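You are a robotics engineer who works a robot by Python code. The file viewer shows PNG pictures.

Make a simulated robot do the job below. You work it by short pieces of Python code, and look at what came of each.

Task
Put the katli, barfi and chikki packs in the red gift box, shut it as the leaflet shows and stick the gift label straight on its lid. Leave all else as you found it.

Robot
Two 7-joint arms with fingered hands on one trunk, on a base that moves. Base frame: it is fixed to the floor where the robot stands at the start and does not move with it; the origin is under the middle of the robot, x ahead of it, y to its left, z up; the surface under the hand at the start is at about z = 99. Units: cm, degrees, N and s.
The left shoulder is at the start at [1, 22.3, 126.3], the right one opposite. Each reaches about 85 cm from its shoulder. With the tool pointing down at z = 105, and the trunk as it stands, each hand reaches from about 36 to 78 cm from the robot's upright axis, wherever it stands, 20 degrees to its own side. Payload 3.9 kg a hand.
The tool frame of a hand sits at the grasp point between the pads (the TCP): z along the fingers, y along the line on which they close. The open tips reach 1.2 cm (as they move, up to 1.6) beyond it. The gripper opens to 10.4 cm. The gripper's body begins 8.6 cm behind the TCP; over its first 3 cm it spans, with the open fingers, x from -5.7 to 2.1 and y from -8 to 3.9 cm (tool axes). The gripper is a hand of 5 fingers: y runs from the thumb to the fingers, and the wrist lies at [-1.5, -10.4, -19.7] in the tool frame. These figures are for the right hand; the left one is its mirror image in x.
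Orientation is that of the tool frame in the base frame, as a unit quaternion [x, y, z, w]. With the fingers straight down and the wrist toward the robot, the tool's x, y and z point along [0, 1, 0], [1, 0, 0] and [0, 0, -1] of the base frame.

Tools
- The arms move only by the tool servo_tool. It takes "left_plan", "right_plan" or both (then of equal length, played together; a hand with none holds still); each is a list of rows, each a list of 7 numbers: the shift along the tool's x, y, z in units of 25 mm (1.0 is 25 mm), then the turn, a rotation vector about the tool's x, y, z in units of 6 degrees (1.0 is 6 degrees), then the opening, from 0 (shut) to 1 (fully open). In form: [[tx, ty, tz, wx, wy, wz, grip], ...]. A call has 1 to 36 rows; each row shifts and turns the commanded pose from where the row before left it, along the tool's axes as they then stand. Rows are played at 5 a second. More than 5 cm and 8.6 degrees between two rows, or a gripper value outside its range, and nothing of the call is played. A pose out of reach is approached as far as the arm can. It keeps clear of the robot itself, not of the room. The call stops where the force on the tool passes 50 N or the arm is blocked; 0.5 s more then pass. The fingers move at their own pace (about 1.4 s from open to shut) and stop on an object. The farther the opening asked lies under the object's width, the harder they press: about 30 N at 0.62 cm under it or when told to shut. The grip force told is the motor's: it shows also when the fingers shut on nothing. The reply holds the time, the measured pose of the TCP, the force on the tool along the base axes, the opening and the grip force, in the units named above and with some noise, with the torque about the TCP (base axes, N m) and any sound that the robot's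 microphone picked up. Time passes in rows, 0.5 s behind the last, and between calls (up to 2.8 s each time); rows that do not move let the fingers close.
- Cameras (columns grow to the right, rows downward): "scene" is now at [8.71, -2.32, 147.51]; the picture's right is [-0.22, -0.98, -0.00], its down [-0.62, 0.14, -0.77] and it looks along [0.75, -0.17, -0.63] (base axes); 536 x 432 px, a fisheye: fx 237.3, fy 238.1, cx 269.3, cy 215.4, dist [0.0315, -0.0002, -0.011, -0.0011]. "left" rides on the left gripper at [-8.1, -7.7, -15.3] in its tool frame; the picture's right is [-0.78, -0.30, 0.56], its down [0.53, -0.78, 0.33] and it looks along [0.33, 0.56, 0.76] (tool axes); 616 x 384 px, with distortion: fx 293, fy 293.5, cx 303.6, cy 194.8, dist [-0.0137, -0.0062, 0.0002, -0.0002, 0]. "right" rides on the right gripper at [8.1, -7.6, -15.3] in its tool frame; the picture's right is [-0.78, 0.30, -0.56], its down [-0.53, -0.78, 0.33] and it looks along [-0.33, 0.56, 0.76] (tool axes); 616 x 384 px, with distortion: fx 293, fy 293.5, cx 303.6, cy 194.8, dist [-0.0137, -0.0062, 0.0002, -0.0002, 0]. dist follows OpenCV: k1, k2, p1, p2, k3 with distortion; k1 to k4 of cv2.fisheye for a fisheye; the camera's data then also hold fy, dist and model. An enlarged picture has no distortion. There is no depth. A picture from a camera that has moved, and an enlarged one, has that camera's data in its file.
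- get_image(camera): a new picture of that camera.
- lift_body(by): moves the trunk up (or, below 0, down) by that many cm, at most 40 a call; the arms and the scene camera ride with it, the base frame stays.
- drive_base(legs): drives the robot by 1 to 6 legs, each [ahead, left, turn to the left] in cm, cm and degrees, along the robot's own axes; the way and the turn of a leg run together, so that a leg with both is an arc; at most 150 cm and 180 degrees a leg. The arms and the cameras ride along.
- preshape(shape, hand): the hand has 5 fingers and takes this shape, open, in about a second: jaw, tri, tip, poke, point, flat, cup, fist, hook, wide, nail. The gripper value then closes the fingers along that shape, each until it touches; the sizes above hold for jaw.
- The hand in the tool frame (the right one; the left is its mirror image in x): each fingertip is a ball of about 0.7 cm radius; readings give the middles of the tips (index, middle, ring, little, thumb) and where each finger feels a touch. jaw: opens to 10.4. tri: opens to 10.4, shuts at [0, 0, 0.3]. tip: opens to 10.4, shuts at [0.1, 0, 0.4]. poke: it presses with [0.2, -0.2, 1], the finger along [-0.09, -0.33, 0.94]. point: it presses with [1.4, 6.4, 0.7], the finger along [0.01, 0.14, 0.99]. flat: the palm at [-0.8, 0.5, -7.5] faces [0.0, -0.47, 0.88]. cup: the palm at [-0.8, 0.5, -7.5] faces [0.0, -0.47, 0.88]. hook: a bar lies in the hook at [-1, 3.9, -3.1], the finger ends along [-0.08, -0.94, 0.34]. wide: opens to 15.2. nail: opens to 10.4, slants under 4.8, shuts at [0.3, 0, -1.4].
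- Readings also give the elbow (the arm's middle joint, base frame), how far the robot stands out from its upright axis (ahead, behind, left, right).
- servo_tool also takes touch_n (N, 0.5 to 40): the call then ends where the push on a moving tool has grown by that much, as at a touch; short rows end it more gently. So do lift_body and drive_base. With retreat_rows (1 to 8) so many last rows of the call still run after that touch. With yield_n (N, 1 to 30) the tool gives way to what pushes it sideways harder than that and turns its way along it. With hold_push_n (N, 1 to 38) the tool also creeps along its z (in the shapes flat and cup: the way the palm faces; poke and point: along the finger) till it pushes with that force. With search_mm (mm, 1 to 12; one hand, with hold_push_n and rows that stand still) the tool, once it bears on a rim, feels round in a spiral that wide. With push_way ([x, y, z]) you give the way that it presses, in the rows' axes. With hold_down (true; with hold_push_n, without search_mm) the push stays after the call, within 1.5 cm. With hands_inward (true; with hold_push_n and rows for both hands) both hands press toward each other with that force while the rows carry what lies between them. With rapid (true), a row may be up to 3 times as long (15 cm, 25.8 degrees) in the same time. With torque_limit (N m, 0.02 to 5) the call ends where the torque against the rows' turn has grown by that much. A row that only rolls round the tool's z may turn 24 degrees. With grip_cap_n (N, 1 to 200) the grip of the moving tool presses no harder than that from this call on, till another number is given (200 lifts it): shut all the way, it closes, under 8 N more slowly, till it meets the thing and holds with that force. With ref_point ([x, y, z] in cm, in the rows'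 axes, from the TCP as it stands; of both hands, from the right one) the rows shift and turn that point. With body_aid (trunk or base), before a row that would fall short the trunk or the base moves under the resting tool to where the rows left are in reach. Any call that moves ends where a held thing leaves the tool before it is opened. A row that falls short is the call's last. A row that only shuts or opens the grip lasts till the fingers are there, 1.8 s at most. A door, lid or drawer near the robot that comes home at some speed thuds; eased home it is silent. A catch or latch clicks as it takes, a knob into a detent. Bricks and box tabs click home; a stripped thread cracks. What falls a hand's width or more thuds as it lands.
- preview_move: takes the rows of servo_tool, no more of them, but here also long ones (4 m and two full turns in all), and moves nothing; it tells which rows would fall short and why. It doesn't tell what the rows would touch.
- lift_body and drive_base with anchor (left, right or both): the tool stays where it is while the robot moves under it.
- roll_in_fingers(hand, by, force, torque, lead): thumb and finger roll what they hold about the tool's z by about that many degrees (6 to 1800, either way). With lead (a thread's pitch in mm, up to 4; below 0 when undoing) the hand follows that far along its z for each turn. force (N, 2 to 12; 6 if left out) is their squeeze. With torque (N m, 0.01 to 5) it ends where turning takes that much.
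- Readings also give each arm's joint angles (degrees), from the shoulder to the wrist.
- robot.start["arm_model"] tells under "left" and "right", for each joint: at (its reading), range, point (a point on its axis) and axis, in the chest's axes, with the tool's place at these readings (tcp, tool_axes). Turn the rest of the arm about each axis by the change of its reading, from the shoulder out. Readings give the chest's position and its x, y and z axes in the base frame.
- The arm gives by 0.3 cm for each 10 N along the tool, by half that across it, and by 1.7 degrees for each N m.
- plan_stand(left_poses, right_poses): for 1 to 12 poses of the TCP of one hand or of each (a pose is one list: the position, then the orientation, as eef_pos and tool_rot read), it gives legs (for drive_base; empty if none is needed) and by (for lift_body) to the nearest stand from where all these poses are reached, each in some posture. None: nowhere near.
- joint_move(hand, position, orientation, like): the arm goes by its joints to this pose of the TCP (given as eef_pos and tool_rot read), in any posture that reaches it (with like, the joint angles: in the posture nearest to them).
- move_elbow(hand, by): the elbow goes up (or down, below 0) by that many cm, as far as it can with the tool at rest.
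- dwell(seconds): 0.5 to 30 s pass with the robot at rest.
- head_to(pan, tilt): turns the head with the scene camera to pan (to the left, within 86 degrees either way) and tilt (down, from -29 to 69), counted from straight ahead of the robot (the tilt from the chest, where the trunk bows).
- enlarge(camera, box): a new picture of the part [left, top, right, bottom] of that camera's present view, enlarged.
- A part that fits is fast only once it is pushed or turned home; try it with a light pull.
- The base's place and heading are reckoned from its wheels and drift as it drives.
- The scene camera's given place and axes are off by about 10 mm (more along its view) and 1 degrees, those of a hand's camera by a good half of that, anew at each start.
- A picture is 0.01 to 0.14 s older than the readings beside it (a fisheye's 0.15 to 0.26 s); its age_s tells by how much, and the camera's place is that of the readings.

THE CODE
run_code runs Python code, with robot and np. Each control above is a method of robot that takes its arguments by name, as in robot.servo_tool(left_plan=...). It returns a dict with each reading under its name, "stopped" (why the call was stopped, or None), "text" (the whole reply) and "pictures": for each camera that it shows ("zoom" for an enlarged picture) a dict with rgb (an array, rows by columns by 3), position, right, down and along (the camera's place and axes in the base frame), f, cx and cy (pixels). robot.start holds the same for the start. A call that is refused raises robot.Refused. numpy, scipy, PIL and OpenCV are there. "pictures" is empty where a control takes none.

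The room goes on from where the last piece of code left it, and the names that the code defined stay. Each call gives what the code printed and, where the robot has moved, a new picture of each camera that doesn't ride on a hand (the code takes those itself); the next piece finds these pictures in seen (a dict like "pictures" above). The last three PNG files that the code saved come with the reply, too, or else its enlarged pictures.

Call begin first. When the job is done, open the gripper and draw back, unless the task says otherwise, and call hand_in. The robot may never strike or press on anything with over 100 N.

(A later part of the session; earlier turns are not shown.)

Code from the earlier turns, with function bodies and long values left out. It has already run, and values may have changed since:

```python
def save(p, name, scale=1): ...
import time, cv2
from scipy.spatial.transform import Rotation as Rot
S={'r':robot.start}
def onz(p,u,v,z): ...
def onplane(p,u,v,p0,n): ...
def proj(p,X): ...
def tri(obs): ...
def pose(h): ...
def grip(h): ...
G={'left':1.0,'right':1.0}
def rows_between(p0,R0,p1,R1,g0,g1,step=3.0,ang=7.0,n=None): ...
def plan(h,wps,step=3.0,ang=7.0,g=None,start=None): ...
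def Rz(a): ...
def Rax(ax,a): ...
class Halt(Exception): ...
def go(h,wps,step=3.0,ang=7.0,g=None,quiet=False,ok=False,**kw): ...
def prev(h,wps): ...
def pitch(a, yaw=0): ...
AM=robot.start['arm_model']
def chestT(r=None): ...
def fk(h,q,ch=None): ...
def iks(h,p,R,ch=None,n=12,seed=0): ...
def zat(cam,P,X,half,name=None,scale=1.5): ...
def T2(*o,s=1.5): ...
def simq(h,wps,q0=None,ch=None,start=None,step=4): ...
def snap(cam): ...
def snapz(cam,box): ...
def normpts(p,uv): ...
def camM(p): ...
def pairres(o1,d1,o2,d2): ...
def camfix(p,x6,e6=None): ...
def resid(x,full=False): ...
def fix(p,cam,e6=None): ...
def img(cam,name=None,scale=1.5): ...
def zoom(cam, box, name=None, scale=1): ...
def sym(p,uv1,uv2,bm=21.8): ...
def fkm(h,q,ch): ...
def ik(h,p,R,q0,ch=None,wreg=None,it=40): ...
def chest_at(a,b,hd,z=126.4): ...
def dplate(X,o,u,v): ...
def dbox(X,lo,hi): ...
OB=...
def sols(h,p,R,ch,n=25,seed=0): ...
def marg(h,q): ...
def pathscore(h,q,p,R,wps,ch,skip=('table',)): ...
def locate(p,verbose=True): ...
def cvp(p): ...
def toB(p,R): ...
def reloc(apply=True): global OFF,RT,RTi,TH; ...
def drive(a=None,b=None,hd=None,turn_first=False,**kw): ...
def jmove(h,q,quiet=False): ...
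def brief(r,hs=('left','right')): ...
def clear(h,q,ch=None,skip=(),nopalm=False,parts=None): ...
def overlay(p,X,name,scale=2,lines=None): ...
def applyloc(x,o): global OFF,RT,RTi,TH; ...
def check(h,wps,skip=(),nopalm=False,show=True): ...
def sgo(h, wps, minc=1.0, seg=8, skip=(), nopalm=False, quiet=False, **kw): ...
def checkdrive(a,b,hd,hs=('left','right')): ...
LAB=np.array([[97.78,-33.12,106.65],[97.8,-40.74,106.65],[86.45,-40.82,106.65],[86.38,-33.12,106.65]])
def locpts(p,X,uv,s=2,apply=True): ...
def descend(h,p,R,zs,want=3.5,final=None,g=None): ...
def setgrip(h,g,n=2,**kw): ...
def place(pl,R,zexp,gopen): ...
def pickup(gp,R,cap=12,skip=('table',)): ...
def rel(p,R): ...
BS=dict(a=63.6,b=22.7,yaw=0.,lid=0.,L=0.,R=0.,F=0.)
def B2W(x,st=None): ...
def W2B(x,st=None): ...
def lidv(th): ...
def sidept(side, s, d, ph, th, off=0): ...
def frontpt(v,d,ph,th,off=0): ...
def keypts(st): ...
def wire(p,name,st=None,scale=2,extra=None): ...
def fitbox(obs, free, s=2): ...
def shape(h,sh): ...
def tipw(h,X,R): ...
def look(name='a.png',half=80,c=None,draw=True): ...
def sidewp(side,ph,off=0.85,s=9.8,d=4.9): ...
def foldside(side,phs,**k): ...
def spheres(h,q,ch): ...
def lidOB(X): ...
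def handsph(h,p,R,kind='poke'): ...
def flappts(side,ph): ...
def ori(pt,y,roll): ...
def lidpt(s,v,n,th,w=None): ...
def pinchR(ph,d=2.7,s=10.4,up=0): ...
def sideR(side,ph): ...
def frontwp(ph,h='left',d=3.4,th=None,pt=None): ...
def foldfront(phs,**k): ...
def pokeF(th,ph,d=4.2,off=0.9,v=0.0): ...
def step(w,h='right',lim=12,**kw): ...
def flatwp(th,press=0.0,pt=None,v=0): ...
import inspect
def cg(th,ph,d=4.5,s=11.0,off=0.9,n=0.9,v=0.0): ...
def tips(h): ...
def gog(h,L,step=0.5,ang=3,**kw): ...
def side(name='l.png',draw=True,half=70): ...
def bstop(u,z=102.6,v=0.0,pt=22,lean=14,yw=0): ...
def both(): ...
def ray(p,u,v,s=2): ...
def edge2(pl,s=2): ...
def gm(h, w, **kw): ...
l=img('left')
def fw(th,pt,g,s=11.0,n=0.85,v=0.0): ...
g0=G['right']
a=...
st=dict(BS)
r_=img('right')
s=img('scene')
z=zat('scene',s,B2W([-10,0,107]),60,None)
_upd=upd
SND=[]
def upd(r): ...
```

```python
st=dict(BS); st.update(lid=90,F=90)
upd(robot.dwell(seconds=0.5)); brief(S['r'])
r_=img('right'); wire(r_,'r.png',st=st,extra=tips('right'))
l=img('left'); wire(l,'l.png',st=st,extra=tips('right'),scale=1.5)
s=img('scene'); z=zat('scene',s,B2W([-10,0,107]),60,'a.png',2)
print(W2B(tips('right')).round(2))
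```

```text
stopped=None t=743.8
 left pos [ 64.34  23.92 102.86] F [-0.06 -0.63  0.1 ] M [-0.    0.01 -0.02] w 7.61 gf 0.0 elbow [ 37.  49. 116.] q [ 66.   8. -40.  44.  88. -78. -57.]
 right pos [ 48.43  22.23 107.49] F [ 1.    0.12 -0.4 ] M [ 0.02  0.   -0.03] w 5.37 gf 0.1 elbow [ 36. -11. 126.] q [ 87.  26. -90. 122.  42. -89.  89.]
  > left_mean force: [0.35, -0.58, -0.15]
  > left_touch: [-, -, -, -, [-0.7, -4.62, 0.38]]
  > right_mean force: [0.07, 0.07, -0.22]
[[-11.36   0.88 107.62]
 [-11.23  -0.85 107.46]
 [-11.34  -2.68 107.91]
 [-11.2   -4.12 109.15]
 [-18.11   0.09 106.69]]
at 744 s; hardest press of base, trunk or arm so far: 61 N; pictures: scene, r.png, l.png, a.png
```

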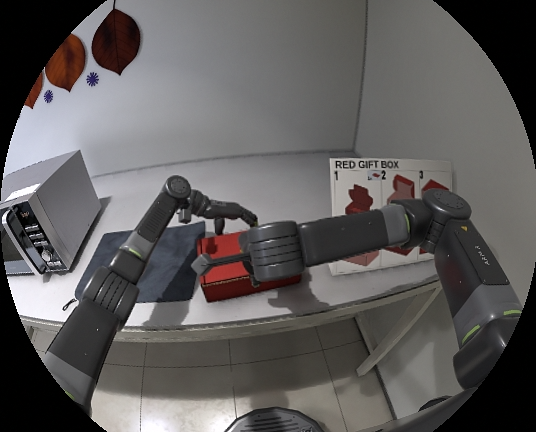

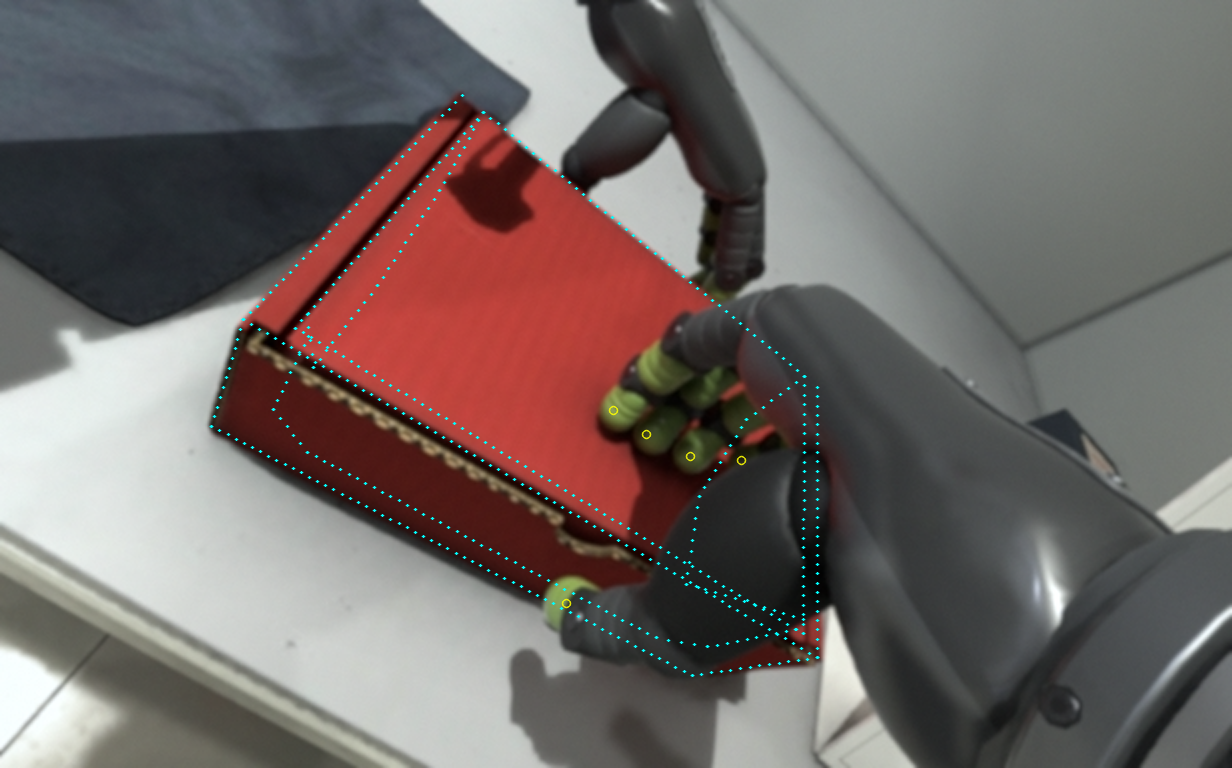

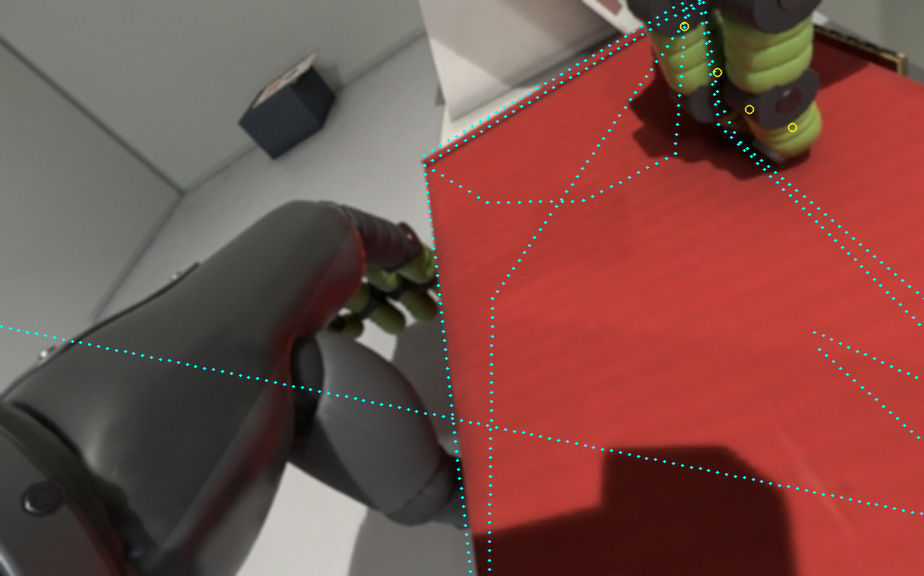

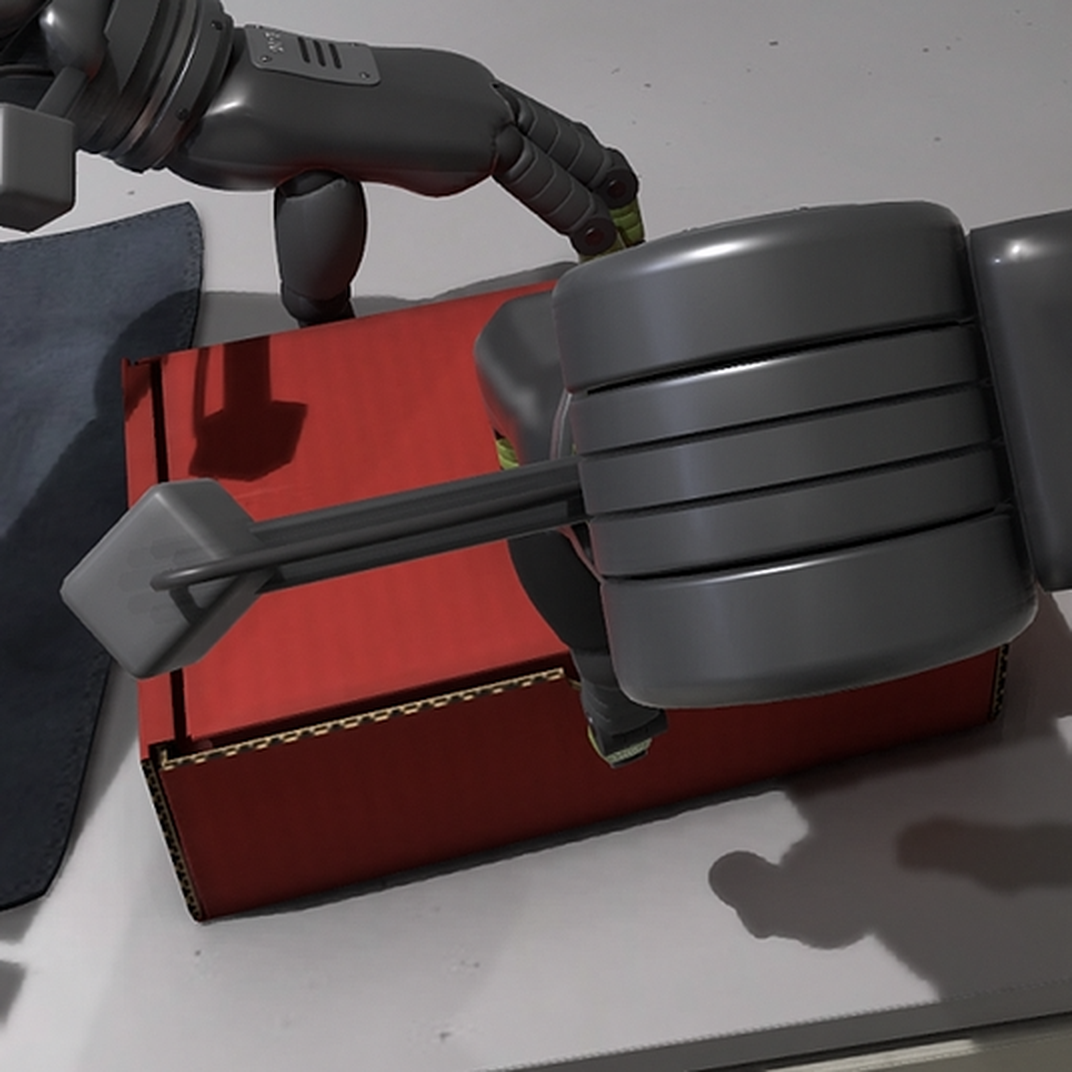

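```python
p,R=bstop(3.0,z=103.0,pt=15,lean=8,yw=2)
go('left',[(p,R)],step=1.0,quiet=True)
go('left',[(p+[0,0,12],R)],step=2.0,quiet=True)
sgo('left',[(p+[-4,16,15],R)],skip=('lid','boxwalls'),quiet=True)
gog('right',[fw(86,8,0.52),fw(87,8,0.52,s=13.0,v=0.6)])
for th in (89,90,90.8,91.6,92.4):
    gog('right',[fw(th,8,0.52,s=13.0,v=0.6)],step=0.3)
    if np.linalg.norm(S['r']['right_mean force'])>4: break
r_=img('right'); save(r_,'r.png',2)
```

```text
stopped=stopped in row 2 (left hand): the held thing left the tool; the commanded pose is now the measured one t=744.5
 left pos [ 64.28  24.02 102.89] F [1.28 0.7  0.7 ] M [ 0.03 -0.02 -0.02] w 7.50 gf 0.0 elbow [ 37.  49. 115.] q [ 66.   8. -40.  44.  88. -78. -57.]
  > left_touch: [-, -, -, -, [-0.67, -4.58, 0.4]]
Traceback (most recent call last):
  File "code128", line 2, in <module>
    go('left',[(p,R)],step=1.0,quiet=True)
    ~~^^^^^^^^^^^^^^^^^^^^^^^^^^^^^^^^^^^^
  File "code6", line 10, in go
    if r['stopped'] and not ok: raise Halt(r['stopped'])
                                ^^^^^^^^^^^^^^^^^^^^^^^^
Halt: stopped in row 2 (left hand): the held thing left the tool; the commanded pose is now the measured one
at 744 s; hardest press of base, trunk or arm so far: 61 N; pictures: scene
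```

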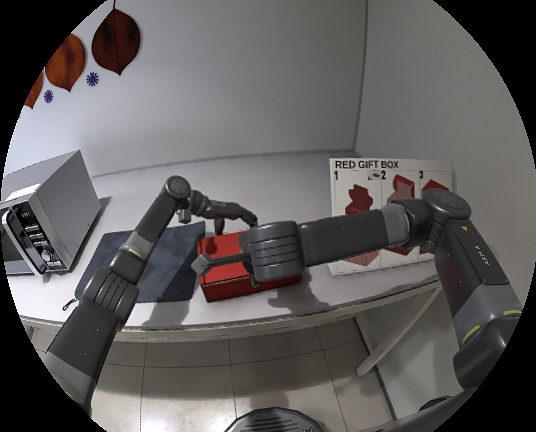

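```python
p,R=bstop(3.0,z=103.0,pt=15,lean=8,yw=2)
for i in range(3):
    r=go('left',[(p,R)],step=1.0,g=0.8,quiet=True,ok=True)
    if not r['stopped']: break
assert not r['stopped']
go('left',[(p+[0,0,12],R)],step=2.0,quiet=True)
sgo('left',[(p+[-4,12,15],R)],skip=('lid','boxwalls'),quiet=True)
gog('right',[fw(86,8,0.52),fw(87,8,0.52,s=13.0,v=0.6)])
for th in (89,90,90.8,91.6,92.4):
    gog('right',[fw(th,8,0.52,s=13.0,v=0.6)],step=0.3)
    if np.linalg.norm(S['r']['right_mean force'])>4: break
r_=img('right'); save(r_,'r.png',2)
```

```text
F [-0.02  0.01  0.3 ] M [ 0.03  0.04 -0.03] w 5.37 gf 0.0 None [] [[-13.25, 1.33, 108.35], [-19.99, 0.53, 107.38]]
F [ 0.23  0.12 -0.16] M [0.02 0.03 0.  ] w 5.37 gf 0.1 None [] [[-13.14, 1.16, 107.56], [-19.9, 0.4, 106.61]]
F [ 0.01 -0.03 -0.11] M [ 0.01 -0.01 -0.01] w 5.37 gf 0.0 None [] [[-13.11, 1.32, 107.59], [-19.87, 0.55, 106.64]]
F [-0.01  0.22  1.07] M [-0.02 -0.05  0.02] w 5.39 gf 0.1 [None, [-0.72, 3.39, 1.19], None, None, None] ['right_touch: [-, [-0.72, 3.39, 1.19], -, -, -]'] [[-13.26, 1.21, 107.36], [-20.01, 0.44, 106.39]]
F [-0.74 -0.19  1.73] M [ 0.02 -0.05  0.  ] w 5.32 gf 0.0 [None, [-1.04, 3.31, 1.19], None, None, None] ['right_touch: [-, [-1.04, 3.31, 1.19], -, -, -]'] [[-13.13, 1.26, 107.16], [-19.88, 0.5, 106.19]]
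F [-0.23 -1.04  3.46] M [-0.02 -0.11 -0.05] w 5.39 gf 0.1 [None, [-0.82, 3.36, 1.14], None, None, None] ['right_touch: [-, [-0.82, 3.36, 1.14], -, -, -]'] [[-13.11, 1.31, 107.04], [-19.86, 0.54, 106.07]]
at 759 s; hardest press of base, trunk or arm so far: 61 N; pictures: scene, r.png
```

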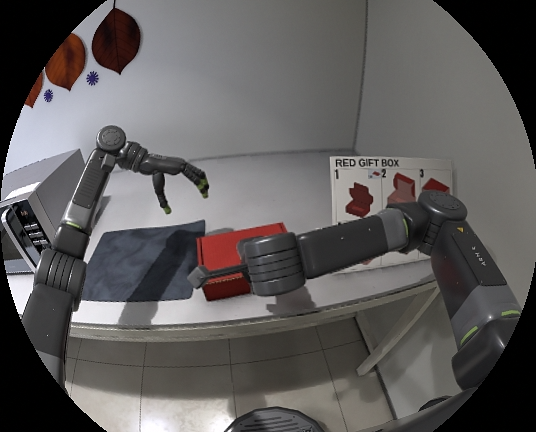

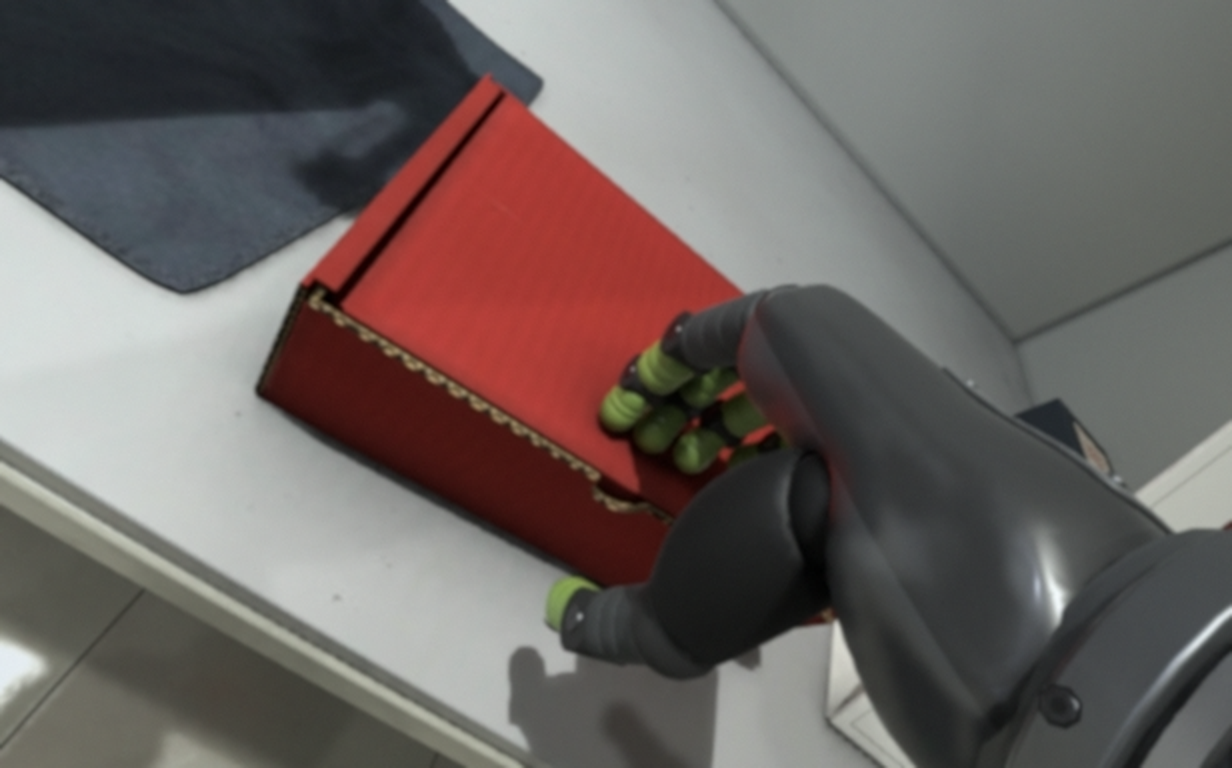

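```python
p,R=pose('right')
go('right',[(p+[0,0,1.5],R)],step=0.5,quiet=True)
sgo('right',[(p+[0,0,8],R),((44,5,130),pitch(20,10))],skip=('lid','boxwalls'))
upd(robot.dwell(seconds=1.0))
BS.update(lid=90,F=90,L=90,R=90)
s=img('scene'); z=zat('scene',s,B2W([-8,0,104]),65,'a.png',2)
z2=zat('scene',s,np.array([53,-20,109]),72,'b.png',2)
```

```text
check right clear (9.6, 'table', 'tip') margin 9 err 0.0 q end [105.  62. -63. 135.  73. -87.  61.] elbow [ 22. -26. 133.]
stopped=None t=765.7
 right pos [ 43.8    5.11 130.  ] F [-0.75  0.14  0.3 ] M [-0.01 -0.    0.04] w 5.35 gf 0.1 elbow [ 22. -26. 133.] q [105.  60. -61. 134.  74. -88.  61.]
at 767 s; hardest press of base, trunk or arm so far: 61 N; pictures: scene, a.png, b.png
```

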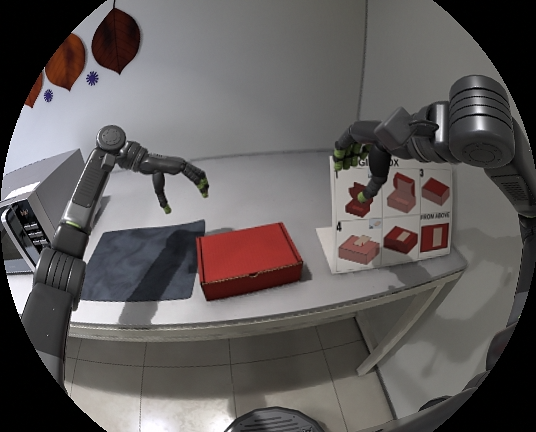

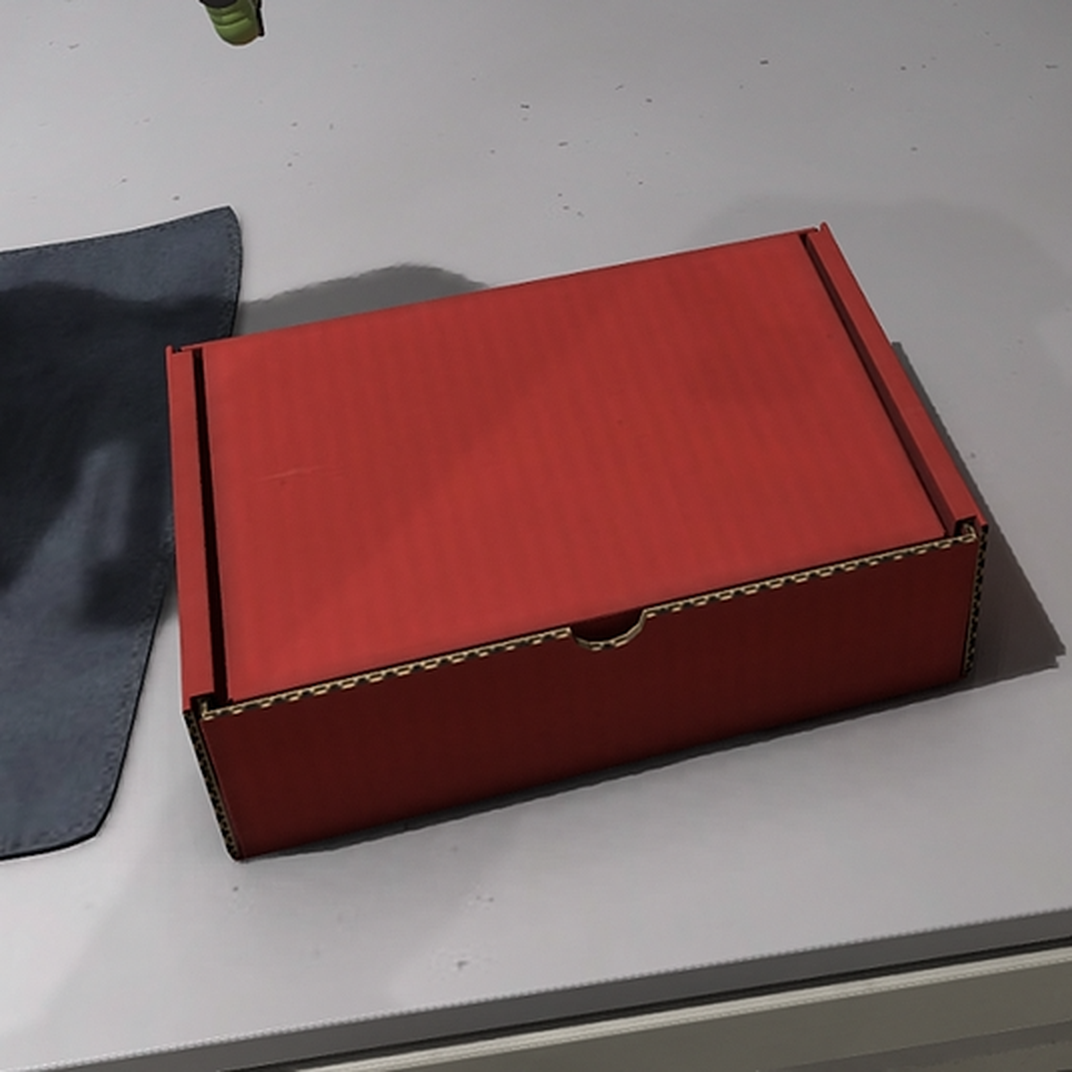

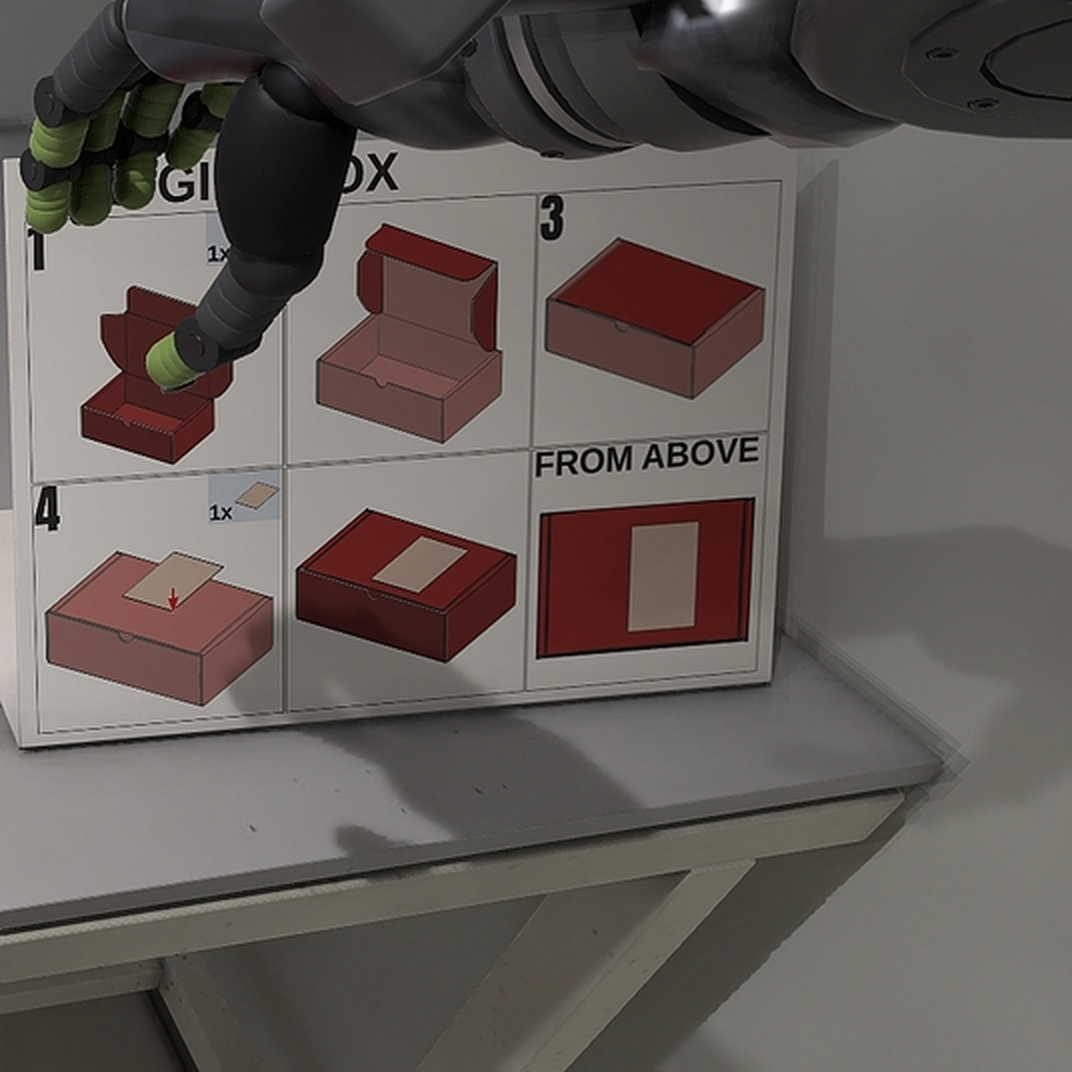

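```python
fitbox([(z,{'FLbot':(235,860),'FLtop':(184,710),'BLtop':(166,347),'BRtop':(826,223),'FRtop':(988,525),'FRbot':(972,676)})],['a','b','yaw'])
X=onplane if False else None
u,v=proj(s,np.array([51.5,-33,105.5]))[0]; print(u,v)
z3=zoom('scene',[434-24,238-24,434+24,238+24],'a.png',2)
```

```text
{'a': 63.0, 'b': 23.6, 'yaw': 6.7, 'lid': 90, 'L': 90, 'R': 90, 'F': 90, 'w': 0.1} err cm [0.03 0.09 0.2  0.12 0.12 0.17]
432.08747296997495 233.4750310611153
at 767 s; hardest press of base, trunk or arm so far: 61 N; pictures: a.png
```

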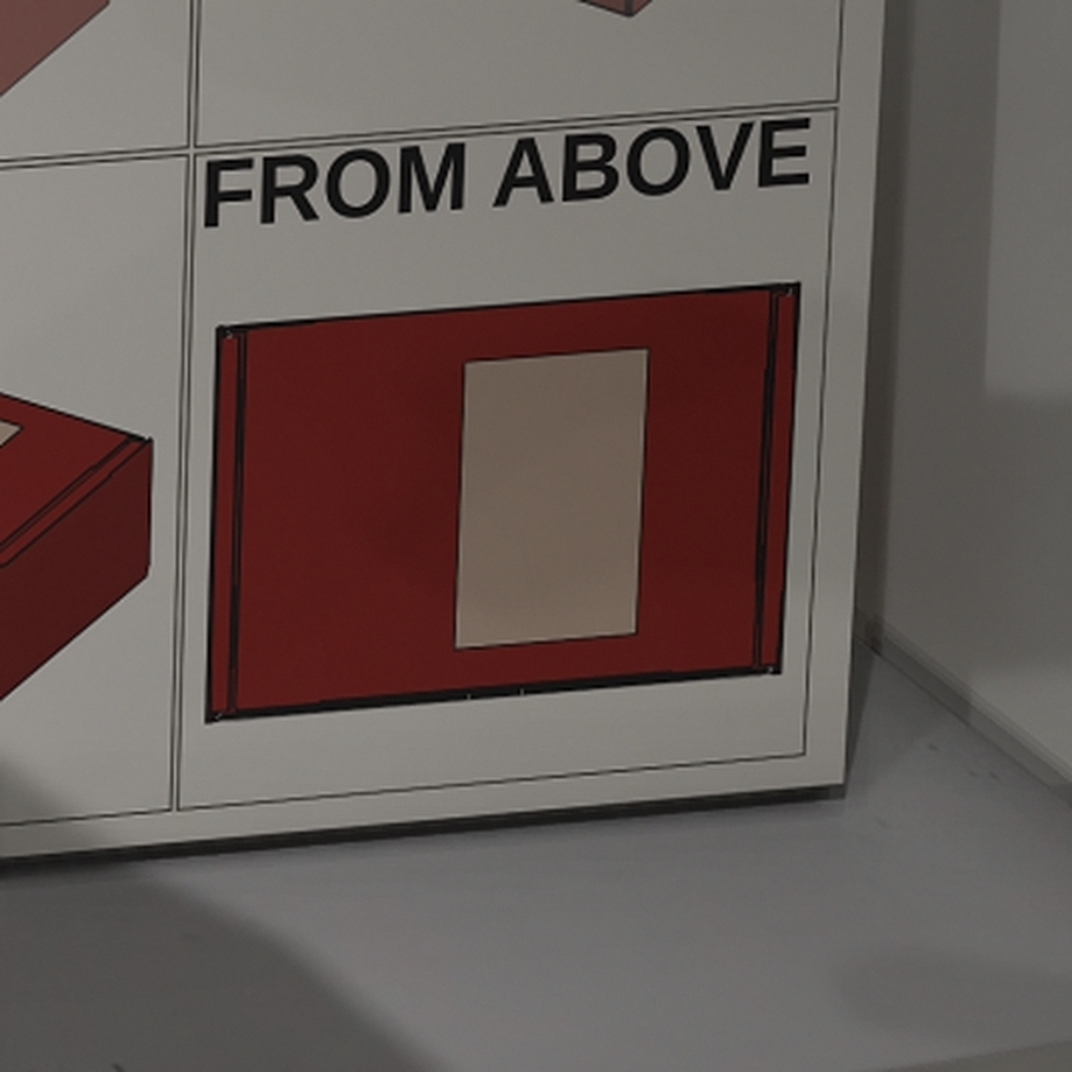

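```python
src=np.float32([(217,326),(801,282),(781,674),(205,723)]); dst=np.float32([(0.15,11.95),(0.15,-11.95),(-15.2,-11.95),(-15.2,11.95)])
Hm=cv2.getPerspectiveTransform(src,dst)
q=cv2.perspectiveTransform(np.float32([[(465,363),(648,349),(636,633),(455,649)]]),Hm)[0]; print(q.round(2),q.mean(0))
LABT=q.copy()
print(LAB)
print(OB)
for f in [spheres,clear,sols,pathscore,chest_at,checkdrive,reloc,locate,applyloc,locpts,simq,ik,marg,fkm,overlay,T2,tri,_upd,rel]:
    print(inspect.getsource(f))
```

```text
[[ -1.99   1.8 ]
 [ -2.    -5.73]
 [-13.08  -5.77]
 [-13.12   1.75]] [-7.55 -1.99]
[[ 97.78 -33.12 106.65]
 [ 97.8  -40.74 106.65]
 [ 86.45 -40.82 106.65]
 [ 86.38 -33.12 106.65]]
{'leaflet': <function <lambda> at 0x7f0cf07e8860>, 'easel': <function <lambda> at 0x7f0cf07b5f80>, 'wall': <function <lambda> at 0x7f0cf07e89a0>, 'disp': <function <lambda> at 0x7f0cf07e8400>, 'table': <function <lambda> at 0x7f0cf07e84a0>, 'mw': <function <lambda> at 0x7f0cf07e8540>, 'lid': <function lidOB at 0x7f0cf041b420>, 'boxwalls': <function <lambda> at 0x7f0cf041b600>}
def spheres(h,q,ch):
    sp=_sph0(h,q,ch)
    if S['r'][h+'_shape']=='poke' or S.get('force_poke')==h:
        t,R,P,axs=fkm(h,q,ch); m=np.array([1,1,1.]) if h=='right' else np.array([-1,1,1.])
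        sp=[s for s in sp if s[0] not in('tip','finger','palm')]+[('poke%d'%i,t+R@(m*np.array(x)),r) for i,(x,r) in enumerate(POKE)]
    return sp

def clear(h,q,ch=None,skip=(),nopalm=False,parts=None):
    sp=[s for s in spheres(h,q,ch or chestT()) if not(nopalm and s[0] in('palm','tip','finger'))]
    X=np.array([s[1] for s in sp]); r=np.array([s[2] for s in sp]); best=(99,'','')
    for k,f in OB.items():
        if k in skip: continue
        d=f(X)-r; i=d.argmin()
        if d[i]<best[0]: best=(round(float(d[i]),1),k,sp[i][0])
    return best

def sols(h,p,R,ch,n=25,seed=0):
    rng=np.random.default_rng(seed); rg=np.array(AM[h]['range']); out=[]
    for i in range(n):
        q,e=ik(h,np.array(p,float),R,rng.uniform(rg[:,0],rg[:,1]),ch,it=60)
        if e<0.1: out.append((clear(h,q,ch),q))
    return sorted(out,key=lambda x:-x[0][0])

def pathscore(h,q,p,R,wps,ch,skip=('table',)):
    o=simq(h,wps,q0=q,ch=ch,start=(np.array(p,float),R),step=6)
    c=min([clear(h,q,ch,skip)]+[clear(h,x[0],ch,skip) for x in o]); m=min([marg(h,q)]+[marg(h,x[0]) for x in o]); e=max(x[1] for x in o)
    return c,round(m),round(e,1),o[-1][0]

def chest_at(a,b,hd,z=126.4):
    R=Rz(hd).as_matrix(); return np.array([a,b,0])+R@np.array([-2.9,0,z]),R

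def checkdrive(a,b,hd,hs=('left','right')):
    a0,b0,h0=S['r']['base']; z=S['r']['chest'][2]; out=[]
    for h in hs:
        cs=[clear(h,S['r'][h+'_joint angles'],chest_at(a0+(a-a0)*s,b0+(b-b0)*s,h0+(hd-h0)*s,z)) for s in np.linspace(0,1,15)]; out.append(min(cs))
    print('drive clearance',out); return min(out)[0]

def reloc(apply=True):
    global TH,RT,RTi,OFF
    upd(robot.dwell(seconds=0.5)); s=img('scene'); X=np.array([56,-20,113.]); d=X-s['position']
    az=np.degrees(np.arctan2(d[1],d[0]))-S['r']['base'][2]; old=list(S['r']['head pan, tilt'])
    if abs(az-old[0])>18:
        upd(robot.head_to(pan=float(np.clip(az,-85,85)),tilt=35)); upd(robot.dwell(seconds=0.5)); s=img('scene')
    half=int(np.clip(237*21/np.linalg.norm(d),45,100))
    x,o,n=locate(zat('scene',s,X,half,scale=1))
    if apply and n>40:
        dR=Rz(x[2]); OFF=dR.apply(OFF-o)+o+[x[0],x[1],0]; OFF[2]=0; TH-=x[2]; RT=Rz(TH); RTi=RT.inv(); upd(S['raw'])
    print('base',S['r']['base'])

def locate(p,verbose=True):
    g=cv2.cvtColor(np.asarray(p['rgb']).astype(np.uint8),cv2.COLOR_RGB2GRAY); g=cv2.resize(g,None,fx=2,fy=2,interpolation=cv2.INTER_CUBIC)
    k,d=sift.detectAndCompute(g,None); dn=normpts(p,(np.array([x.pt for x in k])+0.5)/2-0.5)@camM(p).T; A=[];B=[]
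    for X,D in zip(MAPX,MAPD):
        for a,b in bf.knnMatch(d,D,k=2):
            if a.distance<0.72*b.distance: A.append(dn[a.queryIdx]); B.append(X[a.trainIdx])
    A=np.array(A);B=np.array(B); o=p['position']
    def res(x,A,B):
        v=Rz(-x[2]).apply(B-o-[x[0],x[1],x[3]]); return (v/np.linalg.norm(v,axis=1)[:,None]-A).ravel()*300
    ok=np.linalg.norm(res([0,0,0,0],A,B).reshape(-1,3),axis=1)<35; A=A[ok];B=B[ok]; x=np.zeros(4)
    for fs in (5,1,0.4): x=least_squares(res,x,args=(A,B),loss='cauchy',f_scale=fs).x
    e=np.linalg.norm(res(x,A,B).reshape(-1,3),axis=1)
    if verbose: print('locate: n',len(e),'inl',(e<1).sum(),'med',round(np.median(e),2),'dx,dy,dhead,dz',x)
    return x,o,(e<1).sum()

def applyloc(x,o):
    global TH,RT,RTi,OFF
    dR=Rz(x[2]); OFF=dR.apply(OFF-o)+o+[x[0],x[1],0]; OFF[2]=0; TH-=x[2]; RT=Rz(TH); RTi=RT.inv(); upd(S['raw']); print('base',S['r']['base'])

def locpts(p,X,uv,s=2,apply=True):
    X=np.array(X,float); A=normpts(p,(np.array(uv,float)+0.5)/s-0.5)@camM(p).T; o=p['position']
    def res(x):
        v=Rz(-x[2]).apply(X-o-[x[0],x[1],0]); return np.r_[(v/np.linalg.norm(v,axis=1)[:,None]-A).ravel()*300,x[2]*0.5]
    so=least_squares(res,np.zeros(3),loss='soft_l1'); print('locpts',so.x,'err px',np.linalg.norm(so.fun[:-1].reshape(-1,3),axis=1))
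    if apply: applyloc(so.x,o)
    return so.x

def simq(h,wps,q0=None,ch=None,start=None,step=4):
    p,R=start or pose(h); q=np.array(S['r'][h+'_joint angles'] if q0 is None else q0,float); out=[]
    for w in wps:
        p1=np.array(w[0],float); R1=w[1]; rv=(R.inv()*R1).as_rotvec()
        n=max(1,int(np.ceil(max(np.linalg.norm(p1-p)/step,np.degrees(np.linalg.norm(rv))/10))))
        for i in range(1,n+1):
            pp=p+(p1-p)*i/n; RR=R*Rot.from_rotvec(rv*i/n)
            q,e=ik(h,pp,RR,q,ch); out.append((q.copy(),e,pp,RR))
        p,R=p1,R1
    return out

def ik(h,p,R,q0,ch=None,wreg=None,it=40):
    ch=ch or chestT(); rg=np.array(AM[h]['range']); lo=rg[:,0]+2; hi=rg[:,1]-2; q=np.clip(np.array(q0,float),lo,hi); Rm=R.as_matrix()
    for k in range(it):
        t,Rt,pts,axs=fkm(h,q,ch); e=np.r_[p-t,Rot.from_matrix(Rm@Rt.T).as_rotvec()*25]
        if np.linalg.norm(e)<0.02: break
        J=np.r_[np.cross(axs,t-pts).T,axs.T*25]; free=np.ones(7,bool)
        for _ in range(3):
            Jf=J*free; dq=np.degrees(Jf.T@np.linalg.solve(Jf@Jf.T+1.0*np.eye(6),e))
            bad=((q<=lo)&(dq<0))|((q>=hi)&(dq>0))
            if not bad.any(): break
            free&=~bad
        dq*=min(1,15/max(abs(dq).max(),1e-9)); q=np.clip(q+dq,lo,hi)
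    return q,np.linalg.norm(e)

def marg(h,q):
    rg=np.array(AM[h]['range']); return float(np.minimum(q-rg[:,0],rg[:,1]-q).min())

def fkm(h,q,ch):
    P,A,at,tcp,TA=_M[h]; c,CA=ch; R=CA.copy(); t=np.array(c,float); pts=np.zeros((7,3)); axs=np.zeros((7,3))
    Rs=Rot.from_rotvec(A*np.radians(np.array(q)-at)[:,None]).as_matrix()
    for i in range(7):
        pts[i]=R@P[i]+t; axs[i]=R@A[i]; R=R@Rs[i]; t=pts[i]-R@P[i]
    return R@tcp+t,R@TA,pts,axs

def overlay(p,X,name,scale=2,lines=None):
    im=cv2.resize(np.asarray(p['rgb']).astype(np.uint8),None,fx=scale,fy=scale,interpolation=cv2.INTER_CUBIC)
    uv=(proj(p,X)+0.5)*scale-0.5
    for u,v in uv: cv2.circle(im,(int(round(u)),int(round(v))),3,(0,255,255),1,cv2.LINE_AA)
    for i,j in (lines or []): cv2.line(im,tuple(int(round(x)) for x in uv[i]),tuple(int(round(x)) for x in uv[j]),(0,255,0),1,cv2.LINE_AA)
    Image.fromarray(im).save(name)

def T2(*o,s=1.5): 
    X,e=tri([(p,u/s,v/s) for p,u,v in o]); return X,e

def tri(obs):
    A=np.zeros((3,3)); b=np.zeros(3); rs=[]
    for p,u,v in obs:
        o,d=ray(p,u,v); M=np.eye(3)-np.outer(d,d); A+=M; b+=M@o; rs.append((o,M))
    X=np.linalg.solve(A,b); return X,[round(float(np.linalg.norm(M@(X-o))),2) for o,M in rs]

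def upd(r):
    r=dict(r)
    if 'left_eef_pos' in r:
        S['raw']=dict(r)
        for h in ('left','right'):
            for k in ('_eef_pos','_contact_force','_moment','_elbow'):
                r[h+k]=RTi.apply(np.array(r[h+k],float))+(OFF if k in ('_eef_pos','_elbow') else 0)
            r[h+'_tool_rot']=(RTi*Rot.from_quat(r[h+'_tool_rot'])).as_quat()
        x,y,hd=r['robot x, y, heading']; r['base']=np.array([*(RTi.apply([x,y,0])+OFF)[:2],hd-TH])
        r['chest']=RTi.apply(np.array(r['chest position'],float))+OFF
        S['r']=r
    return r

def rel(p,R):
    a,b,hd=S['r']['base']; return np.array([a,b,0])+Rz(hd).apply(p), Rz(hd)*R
at 767 s; hardest press of base, trunk or arm so far: 61 N; pictures: none, as the robot has not moved
```

```python
print(AM['left']['range'],AM['right']['range'])
UPR=Rot.from_matrix(np.array([[0,-1,0],[0,0,-1],[1,0,0]]).T)
def thtop(yaw,dn=0,roll=0):
    # thumb on top; closing line tilted by dn about the label's cross axis
    return Rax([0,1,0],dn)*Rz(yaw)*UPR
import time
t0=time.time()
P0=np.array([87.6,-35.5,106.65])
for h,stands in (('left',[(26,5,-45),(26,15,-45),(26,5,-65),(26,15,-70),(28,0,-25)]),('right',[(24,20,40),(24,35,40),(26,35,10)])):
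    for st_ in stands:
        ch=chest_at(*st_,z=127.4)
        for yaw in (-35,-60,-85):
            so=sols(h,P0,thtop(yaw),ch,n=12)
            so=[(clear(h,q,ch,skip=('disp',),nopalm=True),round(marg(h,q)),np.round(q),np.round(fkm(h,q,ch)[2][3])) for c,q in so]
            so=sorted(so,key=lambda x:-min(x[0][0],x[1]/2))
            print(h,st_,yaw,len(so),so[:1])
print(time.time()-t0)
```

```text
[[-66.0, 170.0], [-23.0, 147.0], [-147.0, 147.0], [2.0, 144.0], [-164.0, 164.0], [-115.0, 115.0], [-172.0, 172.0]] [[-66.0, 170.0], [-23.0, 147.0], [-147.0, 147.0], [2.0, 144.0], [-164.0, 164.0], [-115.0, 115.0], [-172.0, 172.0]]
left (26, 5, -45) -35 2 [((0.7, 'leaflet', 'fore'), 18, array([  99.,   12., -129.,   68., -130.,   46.,   98.]), array([ 69.,   1., 131.]))]
left (26, 5, -45) -60 2 [((-1.9, 'boxwalls', 'upper'), 2, array([  48.,   14.,  -29.,   73.,   24.,  -59., -170.]), array([ 65.,   7., 108.]))]
left (26, 5, -45) -85 5 [((6.0, 'leaflet', 'upper'), 23, array([  95.,   29., -124.,   61.,  -29.,   17.,  -48.]), array([ 74.,  10., 129.]))]
left (26, 15, -45) -35 6 [((-4.8, 'leaflet', 'fore'), 2, array([  82.,  -17., -145.,    4.,  -79.,   37.,   54.]), array([ 57.,   1., 121.]))]
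left (26, 15, -45) -60 3 [((0.8, 'easel', 'fore'), 2, array([  65.,    1.,  -38.,   39.,   27.,  -44., -170.]), array([ 64.,   8., 115.]))]
left (26, 15, -45) -85 8 [((-0.3, 'leaflet', 'upper'), 6, array([ 80.,   1., -78.,   8., -62.,  41., -55.]), array([ 64.,   6., 122.]))]
left (26, 5, -65) -35 1 [((-4.7, 'leaflet', 'upper'), 2, array([  35.,   -6.,   15.,   91.,  -26.,  -72., -170.]), array([ 53.,  -6., 102.]))]
left (26, 5, -65) -60 6 [((4.4, 'leaflet', 'upper'), 2, array([ -64.,  132.,   30.,   95., -155.,   29.,  106.]), array([ 77.,   5., 136.]))]
left (26, 5, -65) -85 6 [((5.8, 'leaflet', 'upper'), 16, array([ 105.,   62., -131.,   86.,  -73.,   10.,   -8.]), array([ 79.,  11., 130.]))]
left (26, 15, -70) -35 6 [((1.9, 'leaflet', 'upper'), 2, array([ 106.,   28., -145.,   71., -126.,   47.,  108.]), array([ 71.,  -0., 134.]))]
left (26, 15, -70) -60 4 [((-1.1, 'lid', 'upper'), 4, array([  40.,   30.,  -16.,   79., -160.,   62.,   19.]), array([ 69.,   9., 107.]))]
left (26, 15, -70) -85 6 [((7.0, 'table', 'hand'), 29, array([  95.,   55., -118.,   70.,  -70.,   15.,  -10.]), array([ 79.,  12., 128.]))]
left (28, 0, -25) -35 2 [((-2.4, 'leaflet', 'upper'), 18, array([  95.,   -5., -122.,   60., -130.,   43.,   88.]), array([ 66.,   2., 129.]))]
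left (28, 0, -25) -60 2 [((1.0, 'leaflet', 'fore'), 17, array([  99.,    3., -130.,   64., -118.,   15.,   65.]), array([ 68.,   6., 131.]))]
left (28, 0, -25) -85 6 [((1.3, 'leaflet', 'upper'), 2, array([  99.,    0., -145.,   47., -155.,  -27.,   97.]), array([ 67.,   5., 131.]))]
right (24, 20, 40) -35 7 [((-1.1, 'leaflet', 'upper'), 13, array([ 83.,  31., 107.,  99., 151.,  56., -80.]), array([ 71.,   7., 124.]))]
right (24, 20, 40) -60 10 [((4.3, 'leaflet', 'upper'), 13, array([ 121.,   39.,  123.,   92., -151.,   13., -159.]), array([ 69.,   1., 139.]))]
right (24, 20, 40) -85 8 [((1.0, 'leaflet', 'fore'), 41, array([ -14.,  103.,  -29.,   73., -115.,   74.,  122.]), array([ 62., -19., 134.]))]
right (24, 35, 40) -35 9 [((2.6, 'leaflet', 'fore'), 12, array([ 63.,  55., 110.,  69., 152.,  58., -67.]), array([ 69.,   7., 119.]))]
right (24, 35, 40) -60 10 [((2.7, 'leaflet', 'fore'), 28, array([120.,  60., 116.,  66., 136.,   5., -94.]), array([ 68.,   5., 134.]))]
right (24, 35, 40) -85 10 [((3.9, 'leaflet', 'upper'), 39, array([  71.,   53.,  104.,   42., -118.,  -39., -133.]), array([ 70.,   8., 121.]))]
right (26, 35, 10) -35 7 [((-3.5, 'leaflet', 'fore'), 2, array([ 112.,   39.,  145.,   62.,  122.,   16., -109.]), array([ 58.,  -4., 135.]))]
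right (26, 35, 10) -60 7 [((-2.0, 'leaflet', 'fore'), 4, array([ 102.,   29.,  141.,   52.,  160.,   -9., -115.]), array([ 61.,   2., 132.]))]
right (26, 35, 10) -85 0 []
10.019327163696289
at 767 s; hardest press of base, trunk or arm so far: 61 N; pictures: none, as the robot has not moved
```

```python
def swivel(h,p,R,ch,q0,n=40,d=5):
    out=[]
    for sg in (1,-1):
        q=np.array(q0,float); pv=None
        for i in range(n):
            t,Rt,pts,axs=fkm(h,q,ch); J=np.r_[np.cross(axs,t-pts).T,axs.T*25]; nv=np.linalg.svd(J)[2][-1]
            if pv is None: nv=nv*sg*np.sign(nv[2])
            elif nv@pv<0: nv=-nv
            pv=nv; q2,e=ik(h,p,R,q+nv*d*2,ch)
            if e>0.1 or marg(h,q2)<3: break
            q=q2; out.append((sg*(i+1),q))
    return [q for i,q in sorted(out+[(0,np.array(q0,float))],key=lambda x:x[0])]
for st_,yaw in [((22,8,-65),-72),((22,8,-80),-72),((22,2,-65),-72),((22,8,-65),-85)]:
    ch=chest_at(*st_,z=127.4); R=thtop(yaw)
    q,e=ik('left',P0,R,[100,55,-125,75,-70,15,-10],ch); print(st_,yaw,e, 'shoulder',np.round(fkm('left',q,ch)[2][1]))
    for q in swivel('left',P0,R,ch,q)[::4]:
        print('   ',np.round(q),np.round(fkm('left',q,ch)[2][3]),clear('left',q,ch,skip=('disp',),nopalm=True))
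```

```text
(22, 8, -65) -72 0.004404325366959064 shoulder [ 43.  17. 127.]
    [ 109.   50. -143.   78. -125.    8.   63.] [ 74.   8. 133.] (5.1, 'leaflet', 'upper')
    [  97.   57. -121.   78. -114.   17.   39.] [ 75.  10. 129.] (5.7, 'leaflet', 'upper')
    [  78.   60.  -91.   78. -115.   27.   26.] [ 75.  12. 124.] (6.6, 'leaflet', 'upper')
    [  58.   57.  -60.   78. -120.   37.   16.] [ 74.  12. 118.] (7.1, 'table', 'hand')
    [  43.   47.  -30.   78. -128.   49.    5.] [ 71.  11. 112.] (1.8, 'boxwalls', 'upper')
    [  36.   31.   -3.   78. -141.   63.  -11.] [ 66.   7. 106.] (-1.7, 'boxwalls', 'upper')
    [  39.   13.   20.   78. -157.   73.  -29.] [ 59.   0. 104.] (-4.8, 'easel', 'fore')
(22, 8, -80) -72 0.017791849930086246 shoulder [ 44.  11. 127.]
    [ 120.   81. -144.   92. -128.   19.   50.] [ 77.  10. 129.] (4.7, 'leaflet', 'upper')
    [  95.   84. -114.   92. -125.   23.   43.] [ 77.  11. 127.] (4.9, 'leaflet', 'upper')
    [  68.   84.  -85.   92. -124.   25.   38.] [ 77.  12. 126.] (5.0, 'leaflet', 'upper')
    [  42.   83.  -55.   92. -123.   28.   34.] [ 77.  12. 124.] (5.0, 'leaflet', 'upper')
    [  18.   79.  -25.   92. -123.   33.   28.] [ 76.  13. 121.] (5.1, 'leaflet', 'upper')
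    [   7.   63.    1.   92. -127.   47.   13.] [ 74.  12. 113.] (3.6, 'lid', 'upper')
    [  14.   42.   19.   92. -137.   65.   -6.] [ 68.   7. 105.] (-1.6, 'boxwalls', 'upper')
    [  25.   23.   36.   92. -152.   78.  -26.] [ 60.  -1. 101.] (-5.3, 'easel', 'upper')
(22, 2, -65) -72 0.0019204492087427209 shoulder [ 43.  11. 127.]
    [ 112.   63. -141.   89. -131.   12.   59.] [ 75.   9. 132.] (4.2, 'leaflet', 'upper')
    [  96.   68. -117.   89. -120.   19.   39.] [ 76.  11. 128.] (4.6, 'leaflet', 'upper')
    [  73.   70.  -87.   89. -118.   27.   28.] [ 75.  12. 124.] (5.2, 'leaflet', 'upper')
    [  51.   67.  -56.   89. -120.   35.   19.] [ 75.  13. 119.] (5.1, 'leaflet', 'upper')
    [  33.   58.  -26.   89. -124.   47.    8.] [ 72.  12. 113.] (3.4, 'lid', 'upper')
    [  26.   40.   -1.   89. -134.   62.   -7.] [ 67.   8. 106.] (-1.7, 'boxwalls', 'upper')
    [  30.   20.   20.   89. -148.   76.  -25.] [ 61.   0. 102.] (-4.6, 'easel', 'upper')
(22, 8, -65) -85 0.0008500246115201117 shoulder [ 43.  17. 127.]
    [ 107.   52. -143.   70.   -2.   13.  -69.] [ 74.   8. 132.] (5.1, 'leaflet', 'upper')
    [ 101.   55. -130.   70.  -32.   14.  -46.] [ 75.  10. 130.] (5.5, 'leaflet', 'upper')
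    [  90.   59. -111.   70.  -59.   20.  -29.] [ 75.  11. 127.] (6.1, 'leaflet', 'upper')
    [ 74.  60. -84.  70. -79.  28. -20.] [ 75.  12. 123.] (6.9, 'leaflet', 'upper')
    [ 56.  56. -53.  70. -94.  39. -19.] [ 74.  12. 117.] (6.8, 'lid', 'upper')
    [  43.   46.  -24.   70. -110.   53.  -23.] [ 71.  11. 112.] (1.8, 'boxwalls', 'upper')
    [  40.   31.    2.   70. -128.   67.  -33.] [ 66.   6. 107.] (-0.7, 'easel', 'upper')
    [  44.   15.   26.   70. -149.   79.  -47.] [ 61.  -0. 106.] (-4.9, 'easel', 'fore')
at 767 s; hardest press of base, trunk or arm so far: 61 N; pictures: none, as the robot has not moved
```

```python
ST=(22,8,-65); YAWP=-72
chS=chest_at(*ST,z=127.4)
for q in ([-15,15,0,115,0,0,0],[0,20,0,125,0,-30,0],[-20,20,-10,120,60,-40,60],[10,25,-30,130,70,-70,60]):
    t,R_,P_,_=fkm('right',q,chest_at(0,0,0,127.4)); print(q,'tcp',t.round(),'elbow',P_[3].round(),'wrist',P_[5].round(),'z',R_[:,2].round(2),clear('right',q,chS),clear('right',q,chestT()))
Rp=thtop(YAWP); Ppre=P0+[-4,7,9]
qL,e=ik('left',Ppre,Rp,[74,60,-84,78,-116,30,22],chS); print(qL.round(),e,clear('left',qL,chS))
t,R_,P_,_=fkm('left',qL,chestT()); print('now',t.round(),P_.round(),clear('left',qL,chestT()))
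brief(S['r'])
```

```text
[-15, 15, 0, 115, 0, 0, 0] tcp [ 47. -25.  99.] elbow [ -5. -31.  96.] wrist [ 25. -28.  99.] z [ 0.89 -0.05 -0.45] (-1.8, 'wall', 'tip') (-3.0, 'table', 'hand')
[0, 20, 0, 125, 0, -30, 0] tcp [ 51. -27. 110.] elbow [  3. -33.  97.] wrist [ 29. -28. 112.] z [ 0.85 -0.18 -0.5 ] (-6.6, 'wall', 'tip') (-1.2, 'leaflet', 'tip')
[-20, 20, -10, 120, 60, -40, 60] tcp [34. -6. 93.] elbow [ -8. -33.  98.] wrist [ 21. -24.  99.] z [ 0.13  0.98 -0.11] (8.5, 'table', 'tip') (-1.4, 'table', 'finger')
[10, 25, -30, 130, 70, -70, 60] tcp [ 24.   4. 105.] elbow [  8. -35.  98.] wrist [ 27. -16. 113.] z [-0.56  0.77 -0.3 ] (3.1, 'table', 'tip') (4.3, 'table', 'palm')
[  80.   74.  -80.  102. -117.   42.   31.] 0.005356744426972635 (4.4, 'disp', 'tip')
now [ 65.  63. 115.] [[  7.  39. 127.]
 [  7.  46. 127.]
 [ 10.  56. 126.]
 [ 18.  77. 125.]
 [ 27.  74. 125.]
 [ 45.  65. 126.]
 [ 50.  64. 122.]] (4.3, 'mw', 'cam')
stopped=None t=766.7
 left pos [ 62.12  35.8  118.08] F [ 0.05  0.22 -0.3 ] M [-0.02  0.02 -0.02] w 8.43 gf 0.0 elbow [ 37.  57. 121.] q [ 76.  23. -35.  57.  96. -95. -47.]
 right pos [ 43.83   5.13 129.98] F [-0.86 -0.3  -0.7 ] M [-0.01 -0.    0.01] w 5.35 gf 0.0 elbow [ 22. -26. 133.] q [105.  60. -61. 134.  74. -88.  61.]
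  > left_mean force: [-0.07, -0.08, -0.09]
  > right_mean force: [-0.2, -0.13, 0.19]
at 767 s; hardest press of base, trunk or arm so far: 61 N; pictures: none, as the robot has not moved
```

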